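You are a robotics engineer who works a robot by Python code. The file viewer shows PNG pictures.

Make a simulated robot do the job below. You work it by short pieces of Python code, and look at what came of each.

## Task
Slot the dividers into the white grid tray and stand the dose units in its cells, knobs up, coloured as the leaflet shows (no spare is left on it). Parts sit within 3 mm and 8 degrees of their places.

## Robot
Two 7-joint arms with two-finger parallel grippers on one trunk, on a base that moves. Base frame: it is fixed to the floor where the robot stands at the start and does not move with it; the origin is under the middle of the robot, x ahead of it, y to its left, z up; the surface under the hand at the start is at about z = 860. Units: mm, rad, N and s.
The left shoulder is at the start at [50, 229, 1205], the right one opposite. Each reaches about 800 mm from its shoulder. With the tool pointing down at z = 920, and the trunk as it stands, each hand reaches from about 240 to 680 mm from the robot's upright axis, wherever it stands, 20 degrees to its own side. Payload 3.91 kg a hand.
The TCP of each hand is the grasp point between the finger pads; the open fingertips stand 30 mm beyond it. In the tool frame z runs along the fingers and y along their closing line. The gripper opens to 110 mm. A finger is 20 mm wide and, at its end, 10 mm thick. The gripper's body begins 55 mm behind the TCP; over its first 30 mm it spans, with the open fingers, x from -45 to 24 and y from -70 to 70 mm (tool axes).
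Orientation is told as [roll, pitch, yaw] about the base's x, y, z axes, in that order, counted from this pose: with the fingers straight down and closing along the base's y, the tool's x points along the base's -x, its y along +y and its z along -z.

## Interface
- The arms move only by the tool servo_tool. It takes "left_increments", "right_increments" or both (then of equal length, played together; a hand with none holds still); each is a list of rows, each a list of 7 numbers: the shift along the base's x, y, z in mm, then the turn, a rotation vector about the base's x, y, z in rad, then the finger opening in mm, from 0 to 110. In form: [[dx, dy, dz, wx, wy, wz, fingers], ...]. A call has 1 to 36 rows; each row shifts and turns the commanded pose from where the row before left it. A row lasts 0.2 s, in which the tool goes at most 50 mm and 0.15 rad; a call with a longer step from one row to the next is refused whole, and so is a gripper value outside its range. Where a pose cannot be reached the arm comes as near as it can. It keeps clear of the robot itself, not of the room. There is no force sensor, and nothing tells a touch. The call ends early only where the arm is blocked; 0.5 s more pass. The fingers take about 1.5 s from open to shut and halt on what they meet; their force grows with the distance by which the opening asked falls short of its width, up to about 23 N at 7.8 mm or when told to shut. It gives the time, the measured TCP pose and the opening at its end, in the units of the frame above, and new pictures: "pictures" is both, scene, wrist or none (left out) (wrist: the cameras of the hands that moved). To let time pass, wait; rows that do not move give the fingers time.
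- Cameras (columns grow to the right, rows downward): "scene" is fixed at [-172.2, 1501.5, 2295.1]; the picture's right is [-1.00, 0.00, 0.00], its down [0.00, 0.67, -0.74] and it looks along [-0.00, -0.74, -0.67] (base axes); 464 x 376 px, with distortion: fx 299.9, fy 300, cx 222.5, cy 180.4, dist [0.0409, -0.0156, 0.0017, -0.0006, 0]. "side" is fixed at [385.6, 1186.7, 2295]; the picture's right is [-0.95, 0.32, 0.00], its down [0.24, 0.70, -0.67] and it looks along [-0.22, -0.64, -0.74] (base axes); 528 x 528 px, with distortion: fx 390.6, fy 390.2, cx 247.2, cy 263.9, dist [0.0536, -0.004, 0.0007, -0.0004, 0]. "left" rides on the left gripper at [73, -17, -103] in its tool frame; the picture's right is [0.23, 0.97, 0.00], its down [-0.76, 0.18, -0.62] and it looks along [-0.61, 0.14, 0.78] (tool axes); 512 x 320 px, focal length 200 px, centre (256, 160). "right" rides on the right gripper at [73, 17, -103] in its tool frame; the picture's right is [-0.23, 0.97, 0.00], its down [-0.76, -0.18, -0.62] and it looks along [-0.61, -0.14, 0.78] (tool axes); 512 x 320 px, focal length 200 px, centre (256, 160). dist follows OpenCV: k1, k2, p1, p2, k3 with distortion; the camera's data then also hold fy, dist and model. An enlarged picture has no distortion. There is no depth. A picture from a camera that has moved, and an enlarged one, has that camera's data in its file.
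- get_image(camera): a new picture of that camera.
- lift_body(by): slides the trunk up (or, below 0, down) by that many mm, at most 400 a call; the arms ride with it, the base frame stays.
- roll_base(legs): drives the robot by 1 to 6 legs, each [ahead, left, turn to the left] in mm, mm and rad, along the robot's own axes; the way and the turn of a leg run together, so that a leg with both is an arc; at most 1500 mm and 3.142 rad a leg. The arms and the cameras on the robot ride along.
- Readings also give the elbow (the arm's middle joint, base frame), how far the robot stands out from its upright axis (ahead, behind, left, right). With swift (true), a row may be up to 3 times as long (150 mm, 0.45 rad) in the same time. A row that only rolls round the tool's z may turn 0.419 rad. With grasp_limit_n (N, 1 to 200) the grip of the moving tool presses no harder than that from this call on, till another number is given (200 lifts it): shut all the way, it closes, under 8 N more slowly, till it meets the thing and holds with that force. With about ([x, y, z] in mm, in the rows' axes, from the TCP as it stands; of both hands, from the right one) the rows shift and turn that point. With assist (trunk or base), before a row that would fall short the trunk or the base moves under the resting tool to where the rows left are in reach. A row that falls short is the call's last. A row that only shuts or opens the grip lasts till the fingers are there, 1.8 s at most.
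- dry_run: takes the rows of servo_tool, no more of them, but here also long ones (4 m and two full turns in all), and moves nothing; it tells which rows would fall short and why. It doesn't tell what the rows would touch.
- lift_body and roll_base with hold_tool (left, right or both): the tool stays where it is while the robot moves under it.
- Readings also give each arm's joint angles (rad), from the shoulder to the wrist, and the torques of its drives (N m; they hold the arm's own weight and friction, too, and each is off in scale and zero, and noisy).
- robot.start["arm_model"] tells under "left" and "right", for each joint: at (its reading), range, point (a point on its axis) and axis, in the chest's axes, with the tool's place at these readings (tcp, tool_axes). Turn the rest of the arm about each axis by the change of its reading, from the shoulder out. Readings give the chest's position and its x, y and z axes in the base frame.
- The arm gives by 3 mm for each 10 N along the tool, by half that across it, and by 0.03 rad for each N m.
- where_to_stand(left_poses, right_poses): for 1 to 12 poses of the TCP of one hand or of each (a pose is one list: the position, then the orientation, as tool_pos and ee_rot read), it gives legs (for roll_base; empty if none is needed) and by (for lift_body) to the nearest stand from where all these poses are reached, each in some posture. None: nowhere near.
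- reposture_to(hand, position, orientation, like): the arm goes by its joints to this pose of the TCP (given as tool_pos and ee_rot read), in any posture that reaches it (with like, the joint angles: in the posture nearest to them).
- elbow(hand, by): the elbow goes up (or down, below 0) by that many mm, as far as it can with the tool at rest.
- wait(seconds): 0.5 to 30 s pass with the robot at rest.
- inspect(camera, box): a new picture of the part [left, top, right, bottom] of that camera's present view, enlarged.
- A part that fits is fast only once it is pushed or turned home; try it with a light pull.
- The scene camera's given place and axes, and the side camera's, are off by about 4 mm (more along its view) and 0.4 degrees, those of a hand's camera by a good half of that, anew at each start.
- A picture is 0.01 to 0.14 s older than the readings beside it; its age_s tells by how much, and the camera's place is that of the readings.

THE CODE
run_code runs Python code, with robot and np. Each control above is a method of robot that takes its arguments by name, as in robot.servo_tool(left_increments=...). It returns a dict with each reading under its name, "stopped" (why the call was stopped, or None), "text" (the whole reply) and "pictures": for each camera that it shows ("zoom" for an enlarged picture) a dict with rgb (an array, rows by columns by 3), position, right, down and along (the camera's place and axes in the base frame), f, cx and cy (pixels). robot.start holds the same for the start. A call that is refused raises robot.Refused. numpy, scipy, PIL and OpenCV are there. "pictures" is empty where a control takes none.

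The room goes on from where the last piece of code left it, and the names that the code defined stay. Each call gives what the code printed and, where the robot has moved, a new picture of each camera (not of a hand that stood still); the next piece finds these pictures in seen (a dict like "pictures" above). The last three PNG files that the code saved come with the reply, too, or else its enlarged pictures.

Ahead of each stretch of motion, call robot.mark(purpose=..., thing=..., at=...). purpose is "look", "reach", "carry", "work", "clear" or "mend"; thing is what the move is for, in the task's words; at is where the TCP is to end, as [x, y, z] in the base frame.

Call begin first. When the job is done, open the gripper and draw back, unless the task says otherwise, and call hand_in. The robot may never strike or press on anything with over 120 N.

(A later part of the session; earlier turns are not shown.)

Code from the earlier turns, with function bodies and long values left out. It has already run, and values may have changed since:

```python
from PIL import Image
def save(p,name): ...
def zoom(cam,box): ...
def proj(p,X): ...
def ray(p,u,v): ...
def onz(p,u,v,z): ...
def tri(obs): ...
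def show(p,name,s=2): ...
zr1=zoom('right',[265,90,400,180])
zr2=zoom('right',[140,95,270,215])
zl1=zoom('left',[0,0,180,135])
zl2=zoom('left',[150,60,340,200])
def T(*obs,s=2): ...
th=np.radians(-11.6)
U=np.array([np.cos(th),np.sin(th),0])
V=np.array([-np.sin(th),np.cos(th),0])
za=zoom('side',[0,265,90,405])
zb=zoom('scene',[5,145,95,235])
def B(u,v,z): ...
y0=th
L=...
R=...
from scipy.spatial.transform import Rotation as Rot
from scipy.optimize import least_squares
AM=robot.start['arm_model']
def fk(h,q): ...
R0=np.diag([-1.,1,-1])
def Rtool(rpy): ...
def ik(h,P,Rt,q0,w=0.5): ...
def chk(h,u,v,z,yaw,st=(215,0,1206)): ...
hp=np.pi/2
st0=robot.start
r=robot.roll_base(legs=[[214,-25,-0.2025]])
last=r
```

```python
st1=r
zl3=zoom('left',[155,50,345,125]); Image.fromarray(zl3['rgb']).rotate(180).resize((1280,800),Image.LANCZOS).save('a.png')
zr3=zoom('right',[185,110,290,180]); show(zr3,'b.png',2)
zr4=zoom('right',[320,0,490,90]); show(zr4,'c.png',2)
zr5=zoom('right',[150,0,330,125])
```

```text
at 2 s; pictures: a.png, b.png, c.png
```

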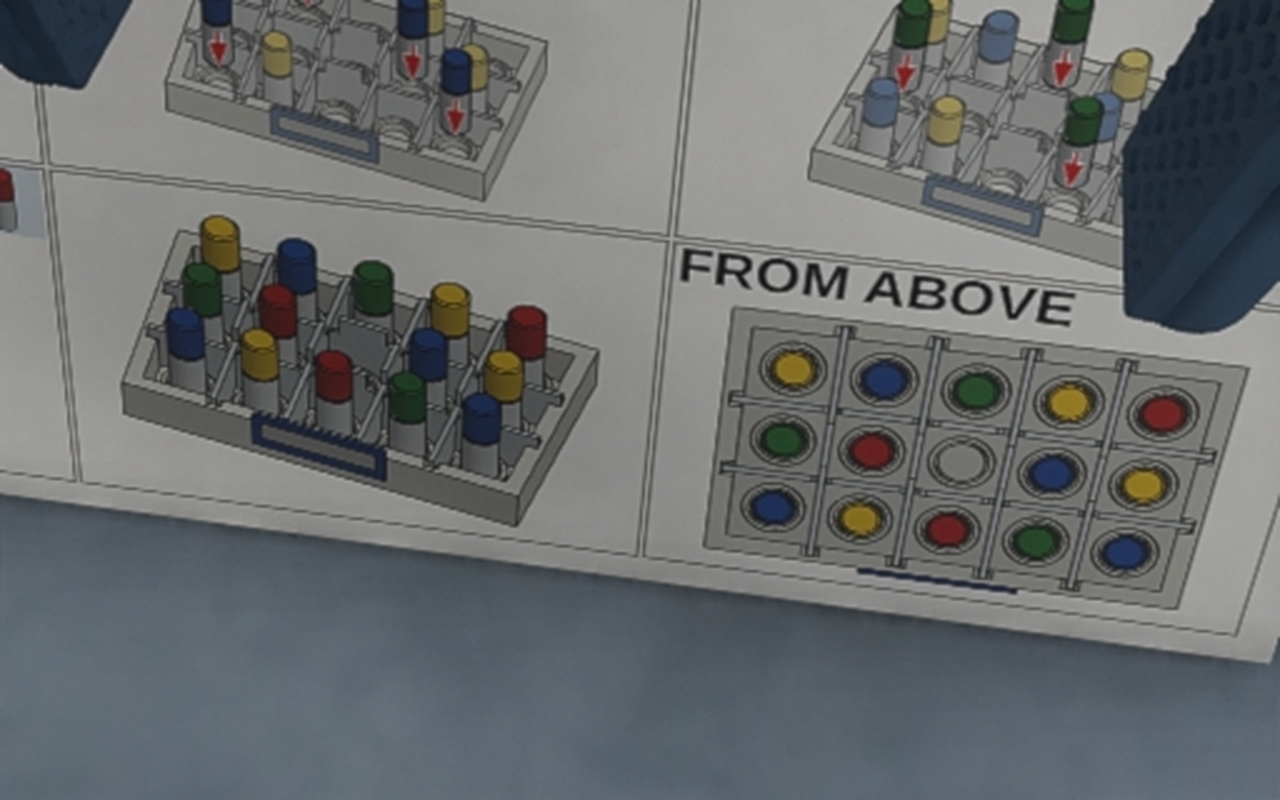

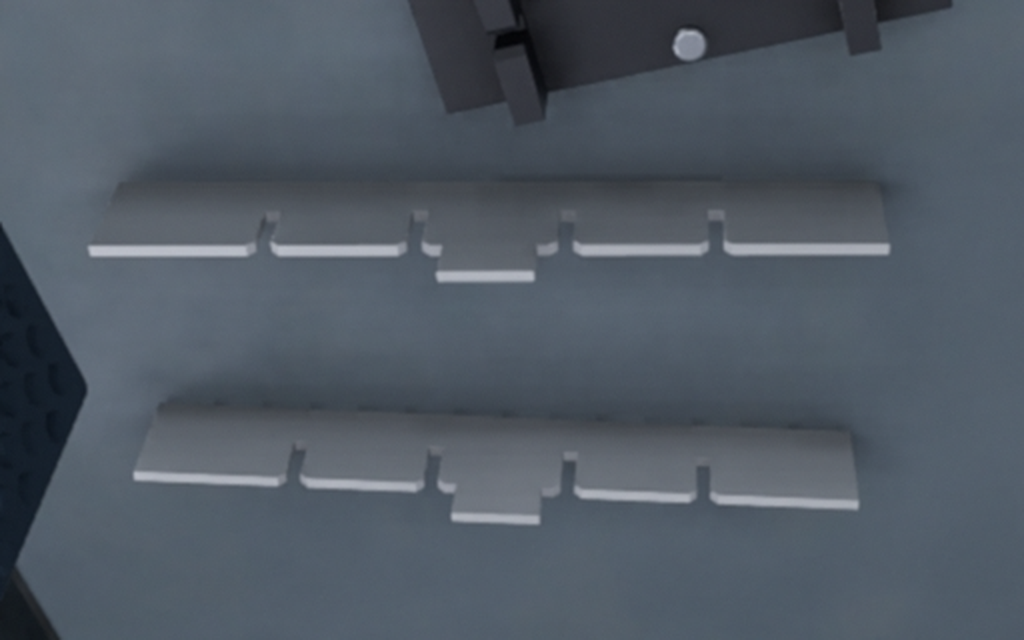

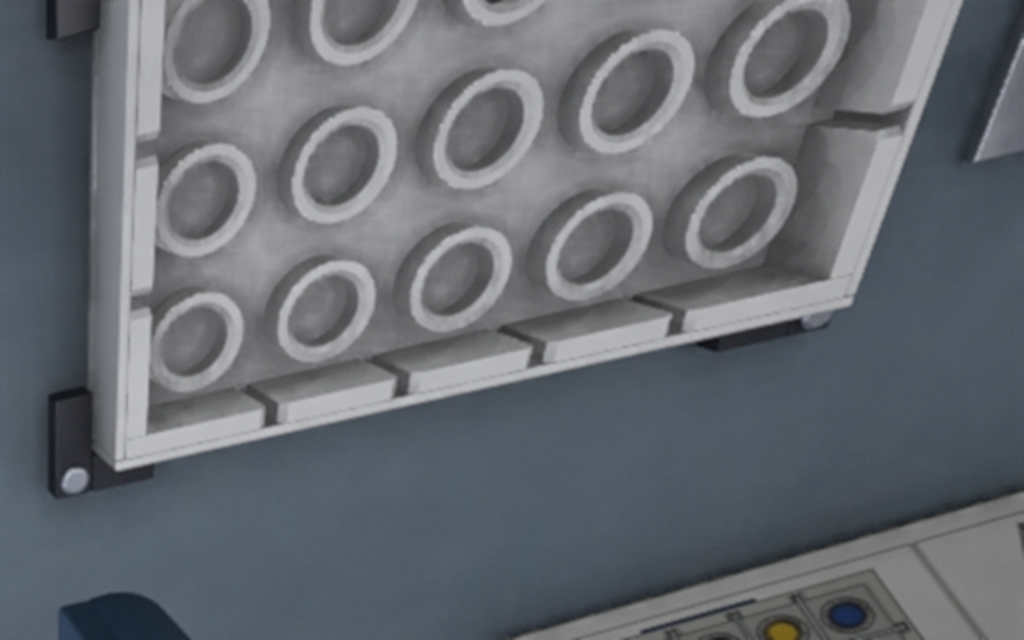

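```python
def uv(X): X=np.array(X); return np.array([X@U,X@V,X[2]])
def TT(n,*obs,s=2):
    X,e=T(*obs,s=s); print(n,uv(X),e); return X
TT('rack far bolt',(zr2,595,426),(zr3,689,44))
TT('l1 L',(zr2,674,527),(zr3,889,248))
TT('l1 tabL',(zr2,505,524),(zr3,534,275))
TT('l1 tabR',(zr2,459,518),(zr3,437,275))
TT('bolt FR',(zr1,134,522),(zr4,74,480))
TT('corner FR',(zr1,161,540),(zr4,116,471))
TT('corner FL',(zl1,567,577),(zr4,852,305))
TT('ring FR',(zr1,238,450),(zr4,196,341))
TT('ring F2',(zr1,345,447),(zr4,326,310))
TT('ring F3',(zr1,451,446),(zr4,460,279),(zl1,131,321))
TT('ring F4',(zr1,557,444),(zr4,598,246),(zl1,264,372))
TT('ring F5',(zr4,741,212),(zl1,391,417))
for n,p,z in [('l1 L',(889,248),888),('l1 R',(90,250),888),('l1 tL',(534,275),900),('l1 tR',(437,275),900),('l2 L',(858,505),888),('l2 R',(134,476),888),('l2 tL',(540,520),900),('l2 tR',(452,516),900),('l1 botL',(880,181),860),('l1 botR',(120,183),860)]:
    print(n,uv(onz(zr3,p[0]/2,p[1]/2,z)))
show(zr5,'a.png')
zs3=zoom('side',[75,250,163,338]); show(zs3,'b.png')
```

```text
rack far bolt [ 705.91 -223.9   868.29] [array([0.2, 0.1]), array([-0.3, -0.1])]
l1 L [ 760.56 -185.12  891.17] [array([0.2, 0.1]), array([-0.4, -0.1])]
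l1 tabL [ 738.9  -270.37  906.29] [array([0.1, 0.1]), array([-0.1, -0. ])]
l1 tabR [ 733.38 -293.28  906.55] [array([0.1, 0.1]), array([-0., -0.])]
bolt FR [664.   -60.66 873.43] [array([0.2, 0.1]), array([-0.1, -0.1])]
corner FR [657.41 -53.06 891.71] [array([-0.,  0.]), array([ 0.2, -0.1])]
corner FL [658.73 154.64 890.05] [array([ 0.1, -0.2]), array([0.1, 0.1])]
ring FR [628.99 -25.55 876.67] [array([0.2, 0.1]), array([-0.1, -0.2])]
ring F2 [629.43  12.61 875.62] [array([0.1, 0.1]), array([ 0. , -0.1])]
ring F3 [615.68  37.16 900.1 ] [array([-5.9,  5.1]), array([  3.9, -14.4]), array([5.6, 6.8])]
ring F4 [615.71  72.31 900.46] [array([-6.2,  5.3]), array([  4.6, -14.6]), array([4.9, 6. ])]
ring F5 [617.91 104.99 899.92] [array([-2.5, -9.2]), array([0.3, 7.7])]
l1 L [ 762.68 -184.98  888.  ]
l1 R [ 717.24 -382.04  888.  ]
l1 tL [ 742.74 -271.82  900.  ]
l1 tR [ 737.27 -295.24  900.  ]
l2 L [ 844.77 -206.9   888.  ]
l2 R [ 788.46 -401.34  888.  ]
l2 tL [ 819.99 -292.25  900.  ]
l2 tR [ 813.09 -315.39  900.  ]
l1 botL [ 759.52 -184.32  860.  ]
l1 botR [ 714.46 -379.84  860.  ]
at 2 s; pictures: a.png, b.png
```

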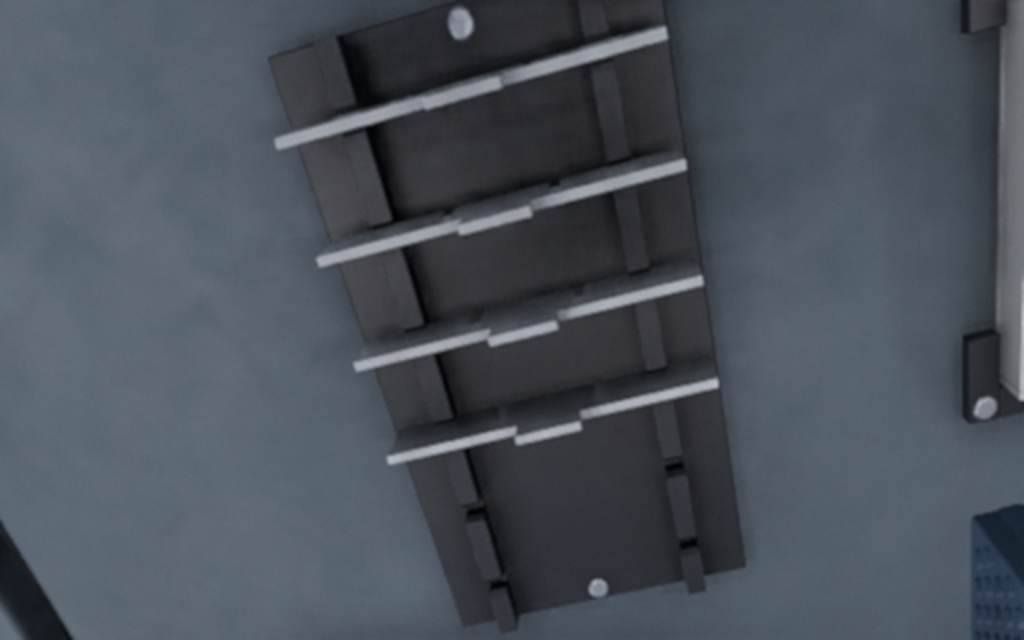

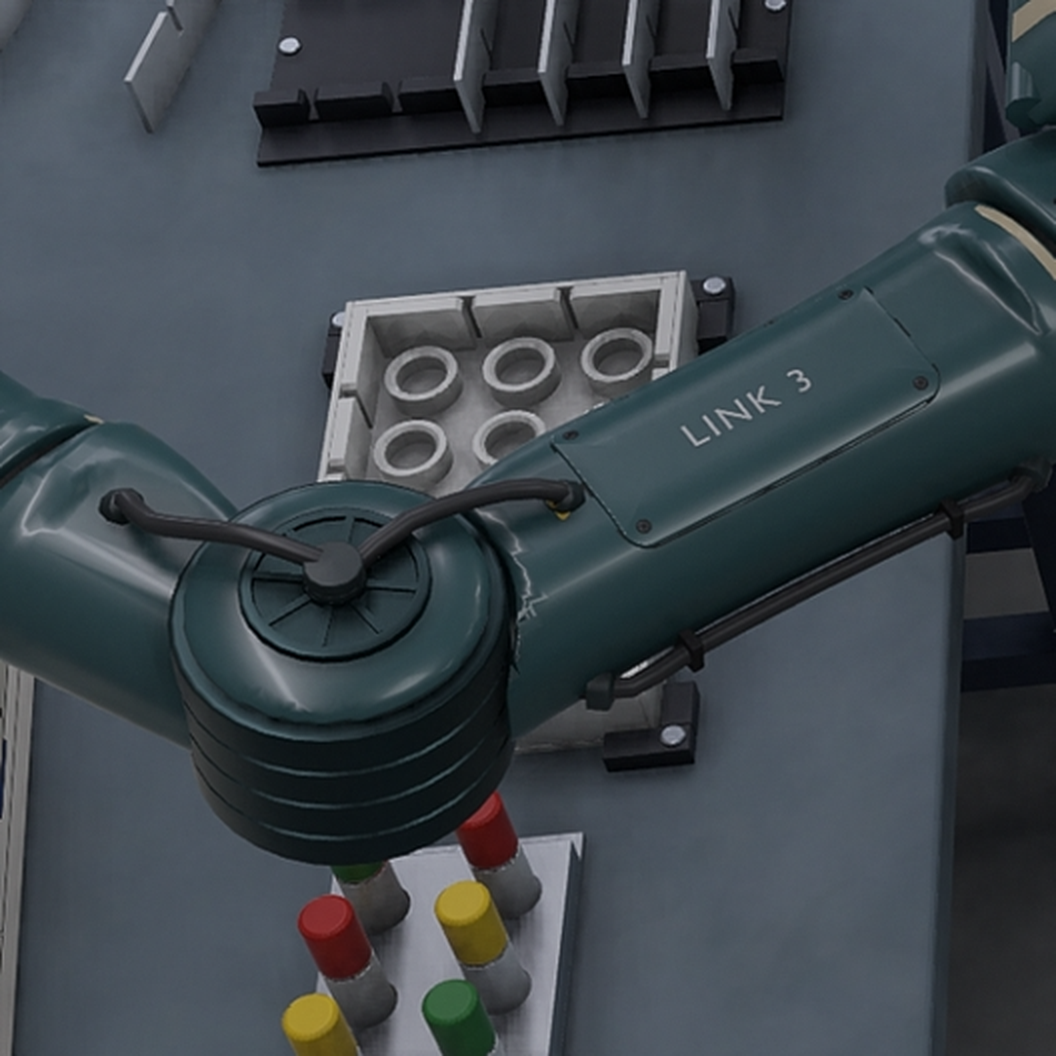

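```python
def pose(r,h): return np.array(r[h+'_tool_pos'],float),Rtool(r[h+'_ee_rot'])
def totool(p,r,h):
    P,R=pose(r,h); q=dict(p); q['position']=R.T@(p['position']-P)
    for k in('right','down','along'): q[k]=R.T@p[k]
    return q
zf1=zoom('right',[110,125,210,215]); zf2=zoom('right',[315,90,415,180])
show(zf1,'a.png');show(zf2,'b.png')
for z,r_ in ((zf1,st1),(zr1,st0)):
    q=totool(z,r_,'right'); print({k:np.round(q[k],4).tolist() for k in('position','right','down','along')})
q1=totool(zf1,st1,'right');q2=totool(zf2,st1,'right')
for q,y in((q1,-55),(q2,55)):
    print(proj(q,[[10,y,30],[-10,y,30],[10,y,0],[-10,y,0]])*2)
print(zf1['position'],zf1['right'],zf1['down'],zf1['along'], st1['right_ee_rot'],st1['right_tool_pos'])
```

```text
{'position': [74.7006, 16.8556, -103.5], 'right': [-0.2273, 0.9738, -0.0011], 'down': [-0.7616, -0.1786, -0.6231], 'along': [-0.6069, -0.1408, 0.7822]}
{'position': [73.6, 17.4957, -104.3175], 'right': [-0.2276, 0.9737, -0.001], 'down': [-0.7609, -0.1785, -0.6238], 'along': [-0.6077, -0.1411, 0.7814]}
[[683.1   54.29]
 [759.41 198.85]
 [591.37 222.9 ]
 [688.07 376.9 ]]
[[267.57  79.82]
 [267.66 257.28]
 [376.42 225.5 ]
 [366.12 421.83]]
[ 463.9 -279.7 1282.3] [0.42 0.91 0.  ] [ 0.71 -0.33  0.62] [ 0.57 -0.26 -0.78] [0.0, 0.0, -0.202] [533.7, -311.2, 1178.8]
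at 2 s; pictures: a.png, b.png
```

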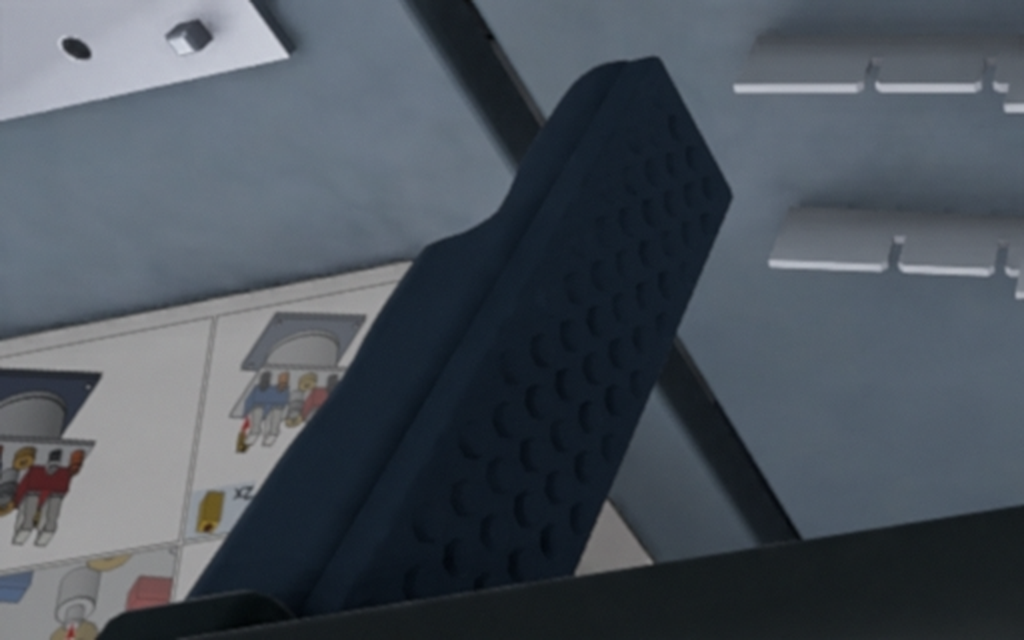

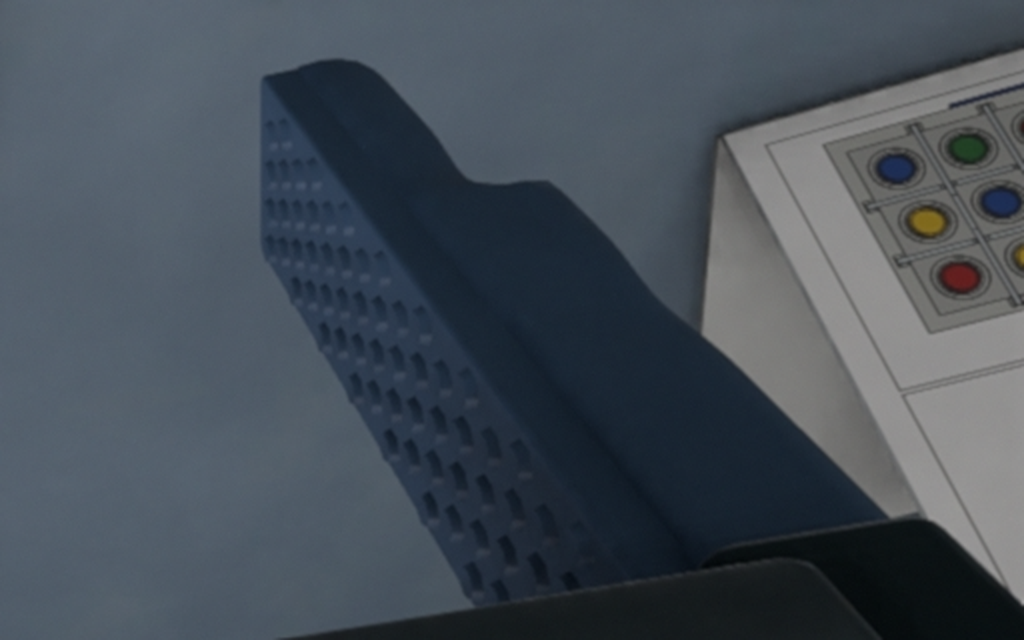

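```python
LOG=[]
def cur(h): return pose(last,h)
def Ryaw(yb): return Rtool([0,0,th+yb])
def plan(P0,R0_,g0,wps,R1=None,g1=None,vmax=45,acc=16,rspan=(0,1),gspan=(0,1),blend=25,vend=None,wmax=0.14):
    """rows along a rounded polyline with eased speed"""
    pts=[np.array(P0,float)]+[np.array(w,float) for w in wps]
    path=[pts[0]]
    for i in range(1,len(pts)-1):
        a,b,c=pts[i-1],pts[i],pts[i+1]; bl=blend[i-1] if hasattr(blend,'__len__') else blend
        la,lc=np.linalg.norm(b-a),np.linalg.norm(c-b)
        da=min(bl,la*0.5);dc=min(bl,lc*0.5)
        p0=b+(a-b)/max(la,1e-9)*da;p2=b+(c-b)/max(lc,1e-9)*dc
        for t in np.linspace(0,1,12): path.append((1-t)**2*p0+2*t*(1-t)*b+t*t*p2)
    path.append(pts[-1]); path=np.array(path)
    s=np.r_[0,np.cumsum(np.linalg.norm(np.diff(path,axis=0),axis=1))]; L=max(s[-1],1e-6)
    rv=Rot.from_matrix((R0_ if R1 is None else R1)@R0_.T).as_rotvec()
    g1=g0 if g1 is None else g1
    for n in range(1,37):
        k=np.arange(n); sp=np.minimum(np.minimum((k+0.7)*acc,(n-k-0.3)*(vend or acc)),vmax)
        if sp.sum()<L and n<36: continue
        f=np.cumsum(sp)/sp.sum()
        fr=np.clip((f-rspan[0])/(rspan[1]-rspan[0]),0,1)
        if np.max(np.diff(np.r_[0,fr]))*np.linalg.norm(rv)<=wmax: break
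    Q=np.stack([np.interp(f*L,s,path[:,j]) for j in range(3)],1)
    d=np.diff(np.vstack([pts[0],Q]),axis=0); dr=np.diff(np.r_[0,fr])[:,None]*rv
    fg=np.clip((f-gspan[0])/(gspan[1]-gspan[0]),0,1); g=g0+(g1-g0)*fg
    return [[float(x) for x in np.r_[d[i],dr[i],g[i]]] for i in range(n)]
G={'left':110.,'right':110.}
def run(h,rows,pictures='wrist',**kw):
    global last
    r=robot.servo_tool(**{h+'_increments':rows},pictures=pictures,**kw); last=r; G[h]=rows[-1][6]; LOG.append((h,rows,r))
    print('t',r['time_s'],h,'uvz',uv(r[h+'_tool_pos']),'rot',np.array(r[h+'_ee_rot']).tolist(),'grip',r[h+'_grip_width'],'stopped',r['stopped'],'n',len(rows))
    return r
def fl(X): return [round(float(x),1) for x in X]
P,R=cur('right')
tgt=B(738,-283,978); Rt=Ryaw(np.radians(-103))
rows=plan(P,R,110,[tgt],Rt,30)
print(len(rows),robot.dry_run(right_increments=rows)['text'])
```

```text
16 every row is in reach
at 2 s; pictures: scene, side
```

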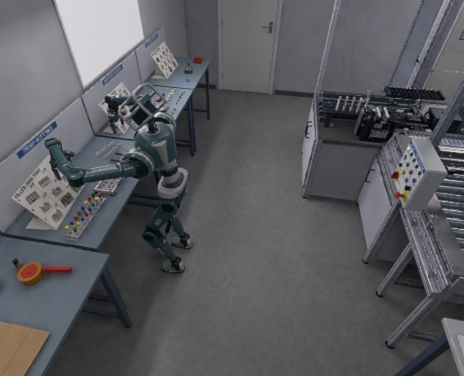

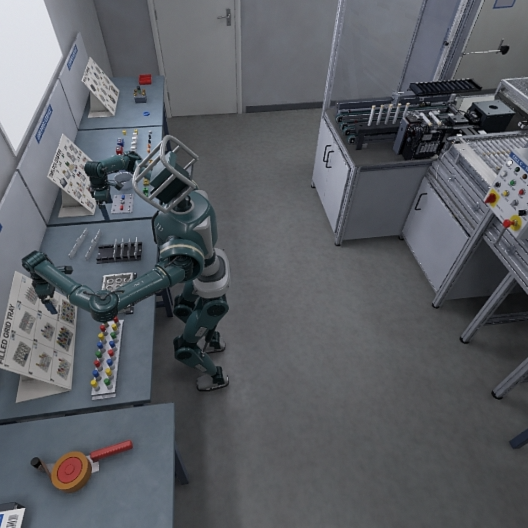

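```python
VIEW={}
VIEW['r0']=dict(h='right',r=st0,z=[zr1,zr2])
VIEW['l0']=dict(h='left',r=st0,z=[zl1,zl2])
VIEW['r1']=dict(h='right',r=st1,z=[zr3,zr4,zr5,zoom('right',[325,0,410,53]),zoom('right',[325,35,410,88]),zoom('right',[400,0,485,53]),zoom('right',[390,25,475,78])])
robot.mark(purpose='reach',thing='long divider',at=fl(tgt))
r=run('right',rows)
zt=zoom('right',[170,0,340,200]); show(zt,'a.png')
q=totool(zt,r,'right'); print({k:np.round(q[k],4).tolist() for k in('position','right','down','along')})
print(r['text'])
```

```text
t 5.9 right uvz [ 737.24 -281.91  979.  ] rot [0.0, 0.003, -2.005] grip 30.3 stopped None n 16
{'position': [70.983, 15.7275, -102.6875], 'right': [-0.2262, 0.9741, 0.0], 'down': [-0.7605, -0.1766, -0.625], 'along': [-0.6088, -0.1415, 0.7807]}
time_s: 5.9
left_tool_pos: [778.2, 77.8, 1107.3]
left_ee_rot: [0.0, 0.0, -0.201]
left_grip_width: 110.3
left_joint angles: [1.712, 0.707, -1.497, 1.419, -1.489, 1.749, -2.417]
left_joint torques: [11.42, -0.62, 3.7, -0.4, 0.21, 0.18, -0.06]
left_elbow: [581.9, 297.7, 1241.9]
right_tool_pos: [665.5, -424.4, 979.0]
right_ee_rot: [0.0, 0.003, -2.005]
right_grip_width: 30.3
right_joint angles: [1.51, 0.836, -1.599, 1.491, -1.604, 1.494, -0.686]
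right_joint torques: [8.68, 1.24, 6.15, 1.19, -0.06, -0.03, 0.08]
right_elbow: [387.7, -538.0, 1192.4]
right joints allow a turn about the tool's z of: [3.665, -2.269]
trunk travel left (down, up): [-425.0, 78.0]
robot x, y, heading: [209.6, -45.3, -0.202]
stands out: [581.0, 295.0, 480.0, 508.0]
chest position: [211.6, -47.1, 1207.6]
chest axes: [[0.9795, -0.2014, -0.0001], [0.2014, 0.9795, 0.0], [0.0001, 0.0, 1.0]]
at 6 s; pictures: scene, right, side, a.png
```

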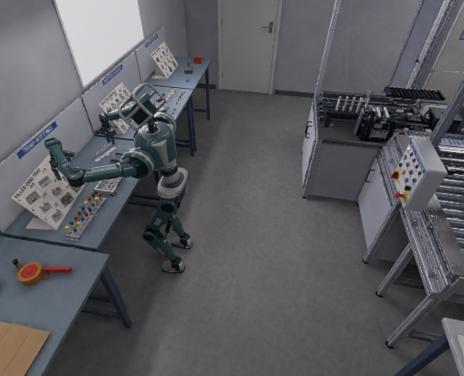

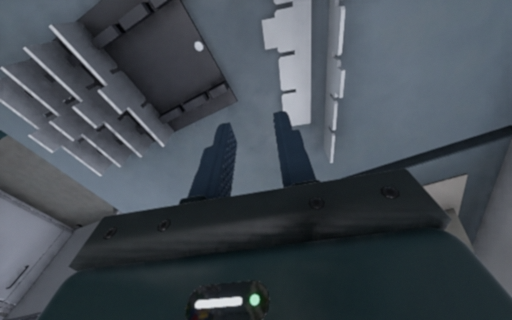

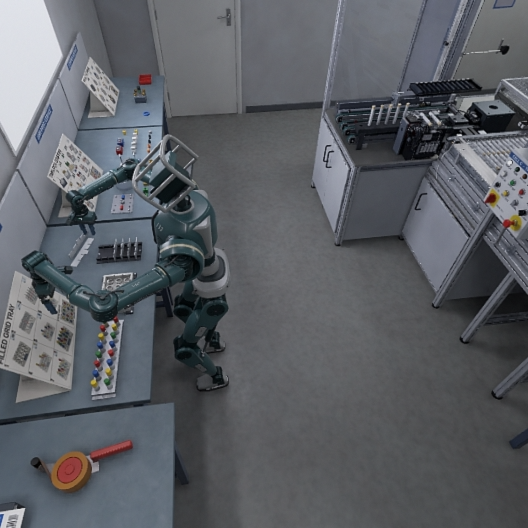

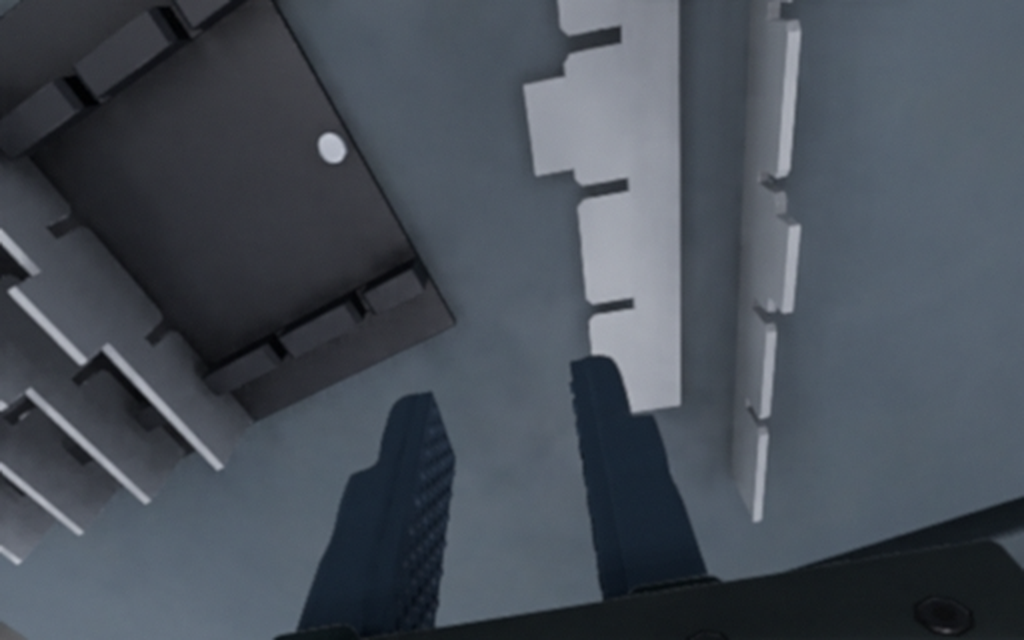

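```python
zs4=zoom('side',[55,200,143,288]); show(zs4,'a.png')
zc4=zoom('scene',[80,110,157,187]); show(zc4,'b.png')
for n,p in [('botR',(680,405)),('tab1',(524,85)),('tab2',(536,176)),('bot mid',(679,130))]:
    print(n,uv(onz(zt,p[0]/2,p[1]/2,865)))
for n,p in [('l2 tab',(793,224)),('l2 tab2',(787,311))]:
    print(n,uv(onz(zt,p[0]/2,p[1]/2,904)))
print(np.round(rows,2))
```

```text
botR [ 771.76 -352.4   865.  ]
tab1 [ 762.84 -233.95  865.  ]
tab2 [ 756.   -256.48  865.  ]
bot mid [ 798.85 -264.1   865.  ]
l2 tab [ 813.77 -289.43  904.  ]
l2 tab2 [ 807.55 -312.33  904.  ]
[[  2.42  -2.09  -3.67  -0.    -0.    -0.03 108.54]
 [  5.87  -5.08  -8.91  -0.    -0.    -0.08 104.99]
 [  9.32  -8.06 -14.15  -0.    -0.    -0.13  99.35]
 [  9.71  -8.4  -14.74  -0.    -0.    -0.13  93.48]
 [  9.71  -8.4  -14.74  -0.    -0.    -0.13  87.61]
 [  9.71  -8.4  -14.74  -0.    -0.    -0.13  81.74]
 [  9.71  -8.4  -14.74  -0.    -0.    -0.13  75.87]
 [  9.71  -8.4  -14.74  -0.    -0.    -0.13  70.  ]
 [  9.71  -8.4  -14.74  -0.    -0.    -0.13  64.13]
 [  9.71  -8.4  -14.74  -0.    -0.    -0.13  58.26]
 [  9.71  -8.4  -14.74  -0.    -0.    -0.13  52.39]
 [  9.71  -8.4  -14.74  -0.    -0.    -0.13  46.52]
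 [  9.71  -8.4  -14.74  -0.    -0.    -0.13  40.65]
 [  9.32  -8.06 -14.15  -0.    -0.    -0.13  35.01]
 [  5.87  -5.08  -8.91  -0.    -0.    -0.08  31.46]
 [  2.42  -2.09  -3.67  -0.    -0.    -0.03  30.  ]]
at 6 s; pictures: a.png, b.png
```

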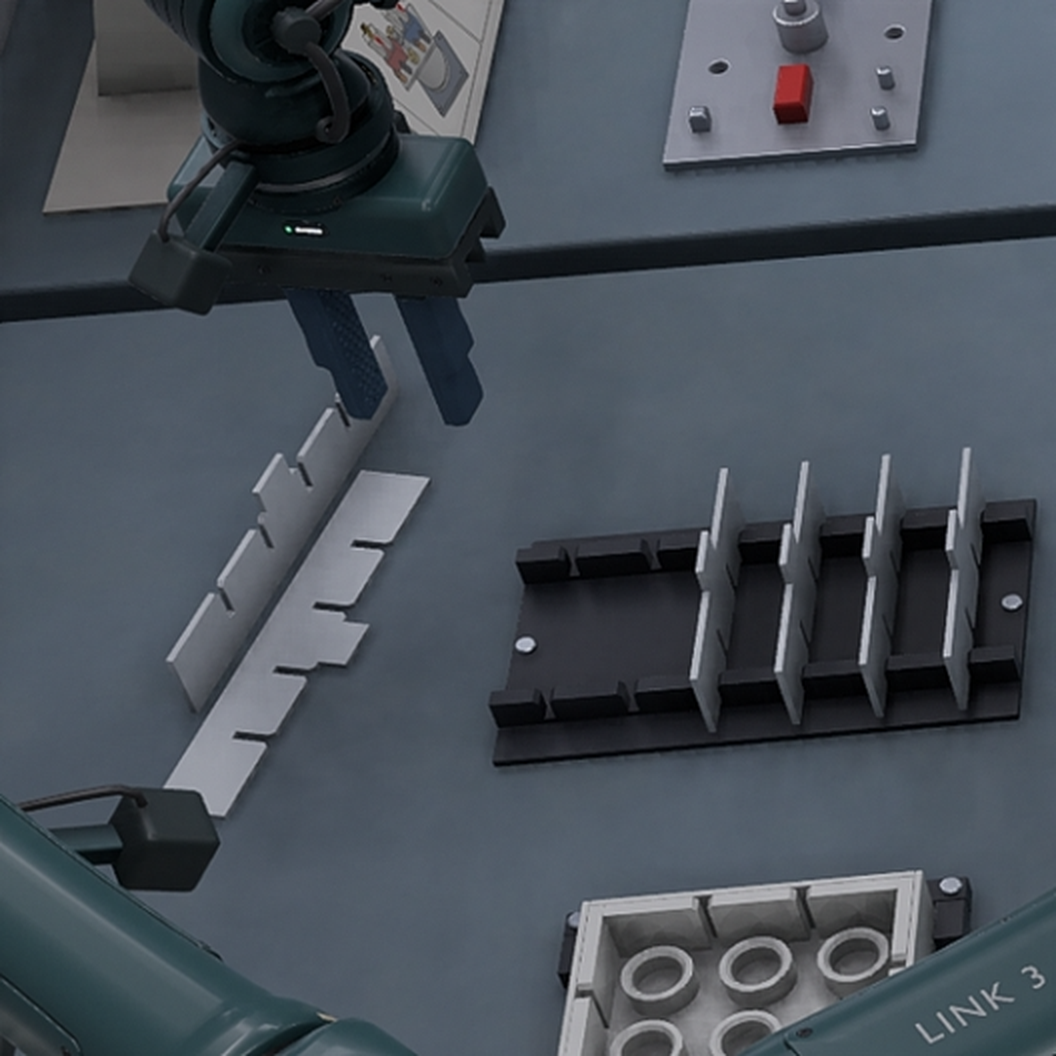

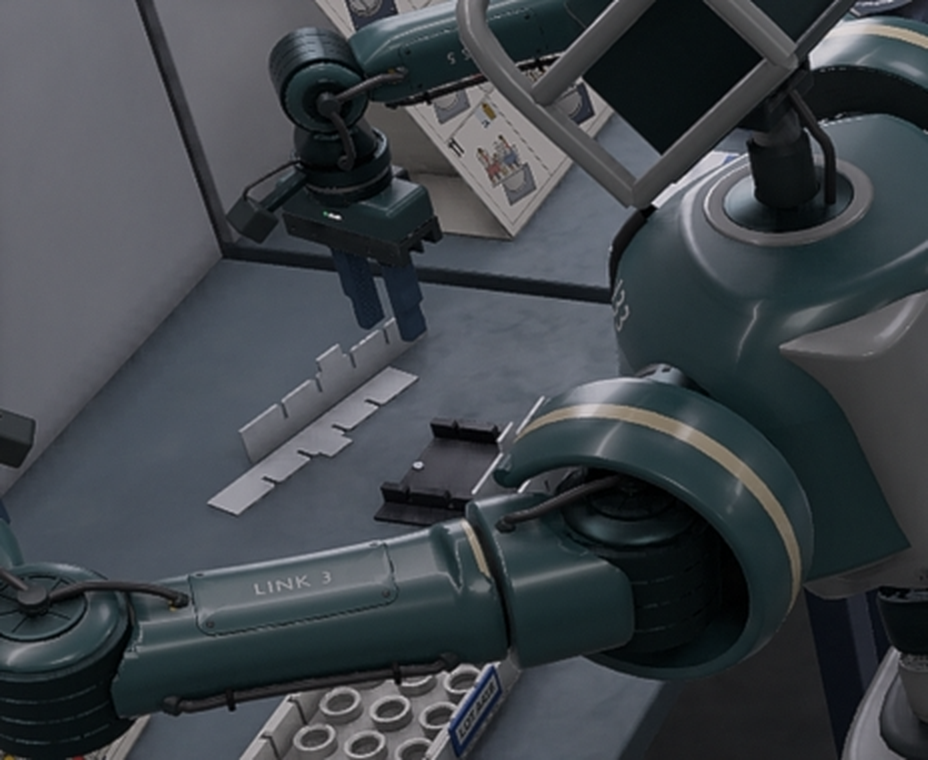

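```python
st2=r
for i in range(3):
    g=robot.get_image(camera='right'); p=g['pictures']['right']; print(p['position'],p['right'].tolist(),p['along'].tolist(),p.get('age_s'), [k for k in g if k not in('pictures',)])
print(r['pictures']['right']['position'], zt['position'])
zu=zoom('right',[290,20,390,130]); show(zu,'a.png')
zv=zoom('right',[290,90,390,175]); show(zv,'b.png')
zw=zoom('right',[200,100,310,160]); show(zw,'c.png')
def fkbase(r,h):
    p,R,_=fk(h,np.array(r[h+'_joint angles'])); C=np.array(r['chest axes']).T
    return C@p+np.array(r['chest position']),C@R
for rr in (st0,st1,st2): print(fkbase(rr,'right')[0],rr['right_tool_pos'])
```

```text
[ 709.3 -366.9 1081.9] [0.7886, -0.6149, -0.0004] [-0.3831, -0.4907, -0.7826] 0.091 ['stopped', 'text', 'taken']
[ 709.3 -366.9 1081.9] [0.7886, -0.6149, -0.0004] [-0.3831, -0.4907, -0.7826] 0.091 ['stopped', 'text', 'taken']
[ 709.3 -366.9 1081.9] [0.7886, -0.6149, -0.0004] [-0.3831, -0.4907, -0.7826] 0.091 ['stopped', 'text', 'taken']
[ 709.5 -366.8 1081.8] [ 709.5 -366.9 1081.9]
[ 368.44 -194.19 1180.61] [368.2, -194.1, 1178.2]
[ 533.27 -311.82 1179.48] [533.7, -311.2, 1178.8]
[ 665.93 -424.8   979.81] [665.5, -424.4, 979.0]
at 6 s; pictures: a.png, b.png, c.png
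```

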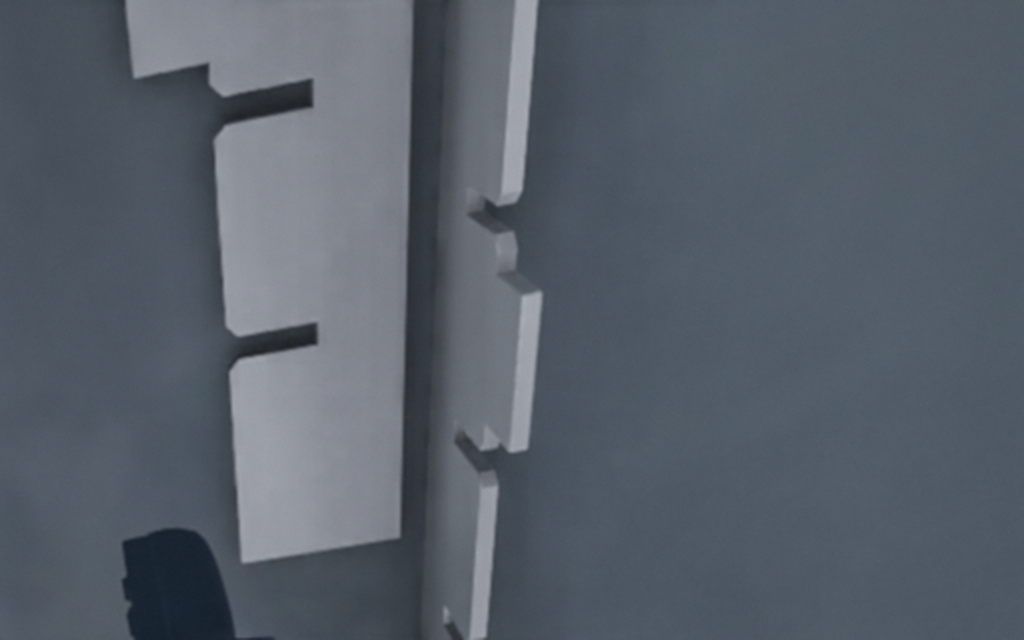

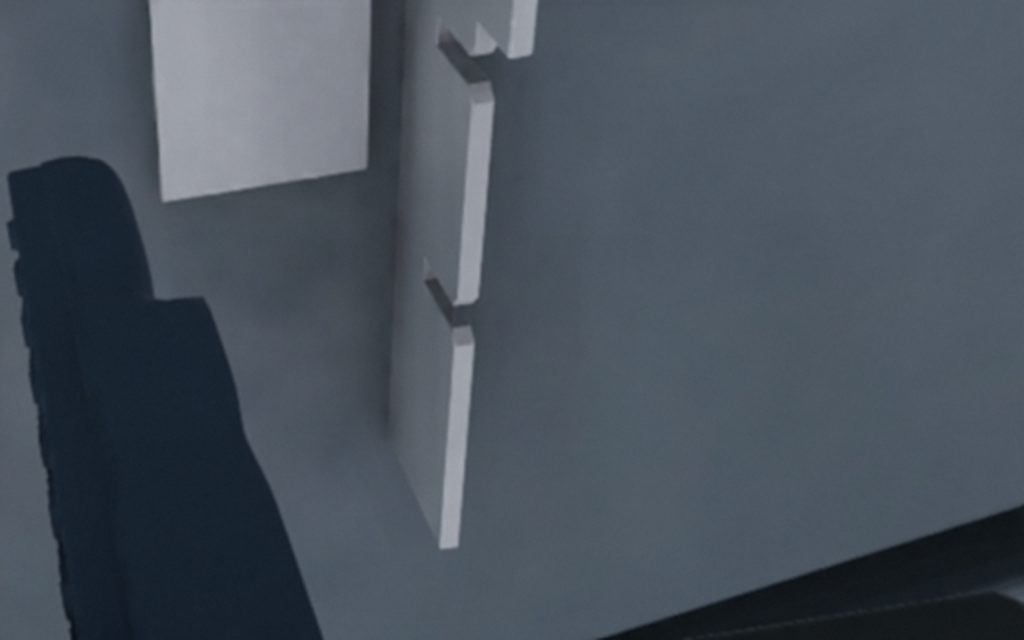

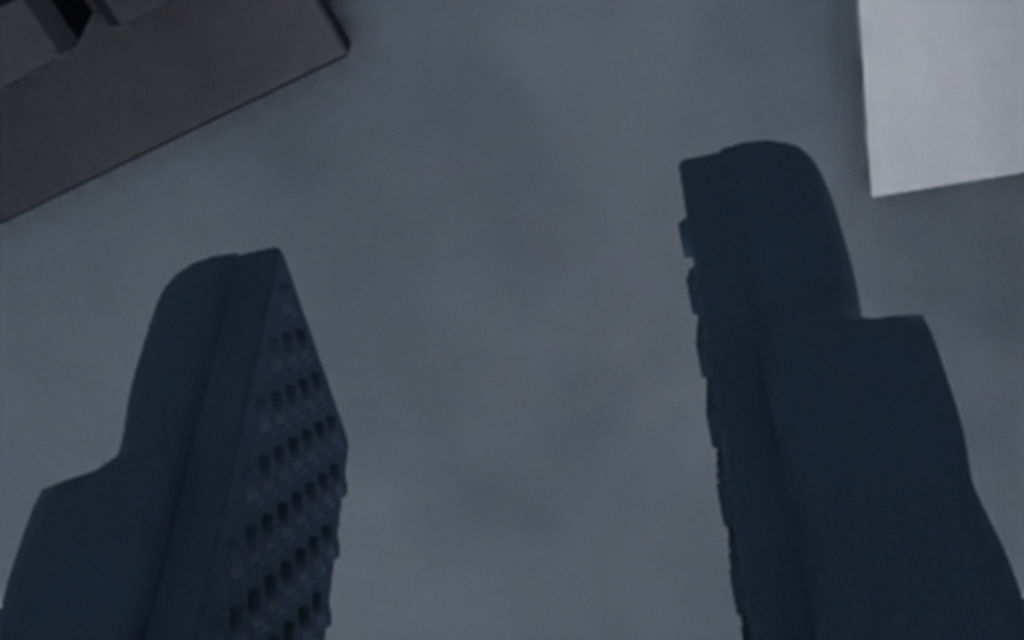

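```python
def nomcam(h):
    sg=1 if h=='right' else -1
    c=np.array([73.05,17.0*sg,-103.]); e=np.array([c[0],c[1],0])/75.0
    st_=0.6243; ct=np.sqrt(1-st_**2)
    al=-e*st_+np.array([0,0,ct]); rt=np.array([-e[1],e[0],0]); dn=np.cross(al,rt)
    return c,np.stack([rt,dn,al],1)
def tcp_from_cam(p,h):
    c,M=nomcam(h); C=np.stack([p['right'],p['down'],p['along']],1)
    u_,_,vt=np.linalg.svd(C); C=u_@vt
    R=C@M.T; return p['position']-R@c,R
CAL={'right':np.zeros(6),'left':np.zeros(6)}   # translation (tool axes), rotation (tool axes)
def corr(p,h,d=None):
    d=CAL[h] if d is None else d
    P,R=tcp_from_cam(p,h); c,M=nomcam(h)
    C=R@Rot.from_rotvec(d[3:]).as_matrix()@M
    q=dict(p); q['position']=P+R@(c+d[:3]); q['right'],q['down'],q['along']=C.T
    return q
def toolcam(p,h,d=None):
    d=CAL[h] if d is None else d
    c,M=nomcam(h); C=Rot.from_rotvec(d[3:]).as_matrix()@M
    q=dict(p); q['position']=c+d[:3]; q['right'],q['down'],q['along']=C.T
    return q
PTS={'bolt far':[(zr2,595,426),(zr3,689,44),(zr5,598,588),(zt,331,147)],
'bolt near':[(zr2,531,68),(zr5,460,22)],
'l2 tL':[(zr3,540,520),(zu,532,292)],'l2 tR':[(zr3,452,516),(zu,518,451)],'l2 R':[(zr3,134,476),(zv,449,547)],
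's4 R':[(zr5,389,460),(zt,220,468)],'s3 R':[(zr5,355,367),(zt,147,501)],'s2 R':[(zr5,318,262),(zt,80,533)],'s1 R':[(zr2,369,146),(zr5,276,144),(zt,18,562)],
's1 L':[(zr2,681,138),(zr5,666,33)],'s4 L':[(zr2,698,341),(zr5,718,382)],
'rack FR':[(zr3,449,111),(zr5,466,626),(zt,454,322),(zr2,479,433)],
'bolt FR':[(zr1,134,522),(zr4,74,480),(zr5,985,408)],'corner FR':[(zr1,161,540),(zr4,116,471)],'ring FR':[(zr1,238,450),(zr4,196,341)],'ring F4':[(zr1,557,444),(zr4,598,246)]}
FING=[(zf1,657,57,1,-1,110.2),(zf1,732,196,-1,-1,110.2),(zf2,264,78,1,1,110.2),(zf2,263,245,-1,1,110.2),(zw,279,248,1,-1,30.3),(zw,348,441,-1,-1,30.3),(zw,680,163,1,1,30.3)]
def bundle(PTS,FING,h):
    names=list(PTS); X0=[T(*PTS[n])[0] for n in names]
    def f(x):
        d=x[:6]; res=[d[:3]/2.5,d[3:]/0.0045,[(x[6]-10)/1,(x[7]-1)/1,(x[8]-30)/1]]
        for i,n in enumerate(names):
            for p,u,v in PTS[n]:
                res.append((proj(corr(p,h,d),x[9+3*i:12+3*i])[0]*2-[u,v])/1.2)
        for p,u,v,sx,sy,w in FING:
            res.append((proj(toolcam(p,h,d),[sx*x[6],sy*(w/2+x[7]),x[8]])[0]*2-[u,v])/2)
        return np.concatenate(res)
    s=least_squares(f,np.r_[np.zeros(6),10,1,30,np.concatenate(X0)],x_scale='jac')
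    cov=np.linalg.inv(s.jac.T@s.jac)
    print('cal',s.x[:3],s.x[3:6]*1000,'fing',s.x[6:9],'sd',np.sqrt(np.diag(cov))[:9]*[1,1,1,1e3,1e3,1e3,1,1,1],'rms',np.sqrt(np.mean(s.fun**2)),'max',np.abs(s.fun).max())
    return s.x[:6],{n:s.x[9+3*i:12+3*i] for i,n in enumerate(names)},s
d,XP,s=bundle(PTS,FING,'right')
for n in XP: print(n,uv(XP[n]))
print(s.fun[-14:])
print(tcp_from_cam(zt,'right'))
```

```text
cal [1.25 1.29 0.14] [-2.31 -3.57  0.62] fing [ 9.47  1.   29.97] sd [0.38 0.14 0.99 0.84 1.58 0.92 0.09 0.13 0.93] rms 0.40406840166793984 max 1.4306902487524553
bolt far [ 707.03 -222.03  867.09]
bolt near [ 505.38 -220.79  867.29]
l2 tL [ 815.23 -288.63  906.67]
l2 tR [ 808.81 -311.54  906.08]
l2 R [ 784.53 -396.12  893.53]
s4 R [ 623.14 -283.45  899.4 ]
s3 R [ 589.25 -283.25  899.23]
s2 R [ 555.26 -283.1   899.26]
s1 R [ 521.61 -282.86  899.63]
s1 L [ 522.17 -158.51  899.46]
s4 L [ 622.5  -159.04  903.36]
rack FR [ 712.25 -285.5   864.79]
bolt FR [664.41 -58.42 873.84]
corner FR [657.75 -50.95 892.07]
ring FR [629.4  -23.3  876.96]
ring F4 [630.12  89.98 876.9 ]
[ 0.04 -0.02 -0.1  -1.   -0.14 -0.41  0.41  0.69  0.45  0.35 -0.19  0.31  0.02 -0.16]
(array([ 663.44, -425.82,  978.74]), array([[ 0.42,  0.91,  0.  ],
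       [ 0.91, -0.42,  0.  ],
       [ 0.  , -0.  , -1.  ]]))
at 6 s; pictures: none, as the robot has not moved
```

```python
def viaread(p,r,h):
    P,R=pose(r,h); c,M=nomcam(h); q=dict(p); q['position']=P+R@c; q['right'],q['down'],q['along']=(R@M).T; return q
mp={id(zr1):st0,id(zr2):st0,id(zr3):st1,id(zr4):st1,id(zr5):st1,id(zt):st2,id(zu):st2,id(zv):st2}
del PTS['s4 L']
P2={n:[(viaread(p,mp[id(p)],'right'),u,v) for p,u,v in o] for n,o in PTS.items()}
d2,XP2,s2=bundle(P2,FING,'right')
d,XP,s=bundle(PTS,FING,'right'); CAL['right']=d
print(s.cost,s2.cost)
zx=zoom('right',[240,0,330,70]); show(zx,'a.png')
cu=corr(zu,'right'); cv_=corr(zv,'right')
for z in (866,):
  for n,p in [('botR',(400,537)),('topR',(242,562)),('tab tip R',(134,78)),('tab root R',(208,64)),('n2 a',(313,79)),('n2 b',(313,106)),('n1 a',(318,323)),('n1 b',(318,345)),('bot',(413,0))]:
    print(n,uv(onz(cu,p[0]/2,p[1]/2,z)))
```

```text
cal [ 1.79  0.4  -0.16] [-6.99 -5.31 -3.61] fing [ 9.52  1.08 30.02] sd [0.38 0.14 0.99 0.85 1.57 0.93 0.09 0.13 0.93] rms 0.6153026655170537 max 2.0859714532766325
cal [1.25 1.29 0.14] [-2.28 -3.55  0.54] fing [ 9.47  1.   29.97] sd [0.38 0.14 0.99 0.85 1.58 0.94 0.09 0.13 0.93] rms 0.4103014189626846 max 1.4272736997370337
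7.9964945841326385 17.98337508413858
botR [ 792.89 -340.73  866.  ]
topR [ 762.76 -331.83  866.  ]
tab tip R [ 775.73 -245.2   866.  ]
tab root R [ 786.86 -248.64  866.  ]
n2 a [ 801.01 -257.89  866.  ]
n2 b [ 799.89 -261.44  866.  ]
n1 a [ 790.57 -293.89  866.  ]
n1 b [ 789.43 -297.54  866.  ]
bot [ 817.79 -254.79  866.  ]
at 6 s; pictures: a.png
```

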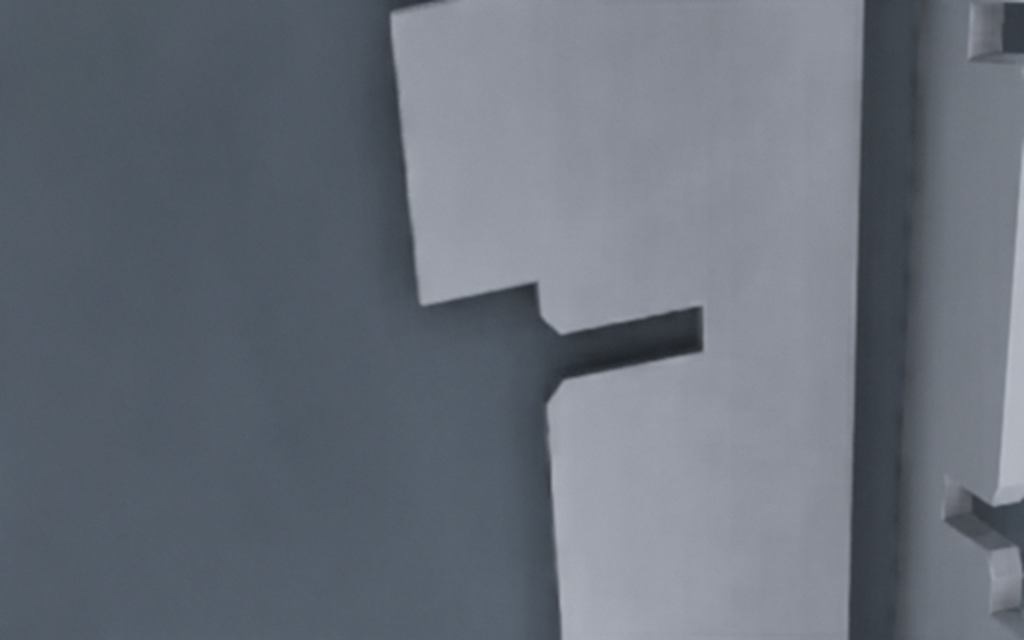

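```python
VIEW['r2']=dict(h='right',r=st2,z=[zt,zu,zv,zw,zx])
def cur(h):
    p=robot.get_image(camera=h)['pictures'][h]; return tcp_from_cam(p,h)
def rep(h):
    P,R=cur(h); e=Rot.from_matrix(Rot.from_euler('z',-th).as_matrix()@R@R0.T).as_euler('xyz')
    print('  cam-tcp uvz',uv(P),'rpy(bench,deg)',np.degrees(e)); return P,R
P,R=cur('right')
tgt=B(812.0,-300.1,914); Rt=Ryaw(np.radians(-106.0))
rows=plan(P,R,30,[B(812.0,-300.1,965),tgt],Rt,26,vmax=25,acc=10,vend=6,rspan=(0,.6),blend=22)
print(robot.dry_run(right_increments=rows)['text'])
robot.mark(purpose='reach',thing='long divider',at=fl(tgt))
r=run('right',rows); rep('right')
za=zoom('right',[200,0,330,170]); show(za,'a.png')
zb=zoom('right',[205,85,305,150]); show(zb,'b.png')
```

```text
every row is in reach
t 7.9 right uvz [ 814.64 -298.39  913.4 ] rot [-0.004, 0.0, -2.05] grip 26.9 stopped None n 8
  cam-tcp uvz [ 813.8  -300.14  912.72] rpy(bench,deg) [  -0.19   -0.05 -105.92]
at 8 s; pictures: scene, right, side, a.png, b.png
```

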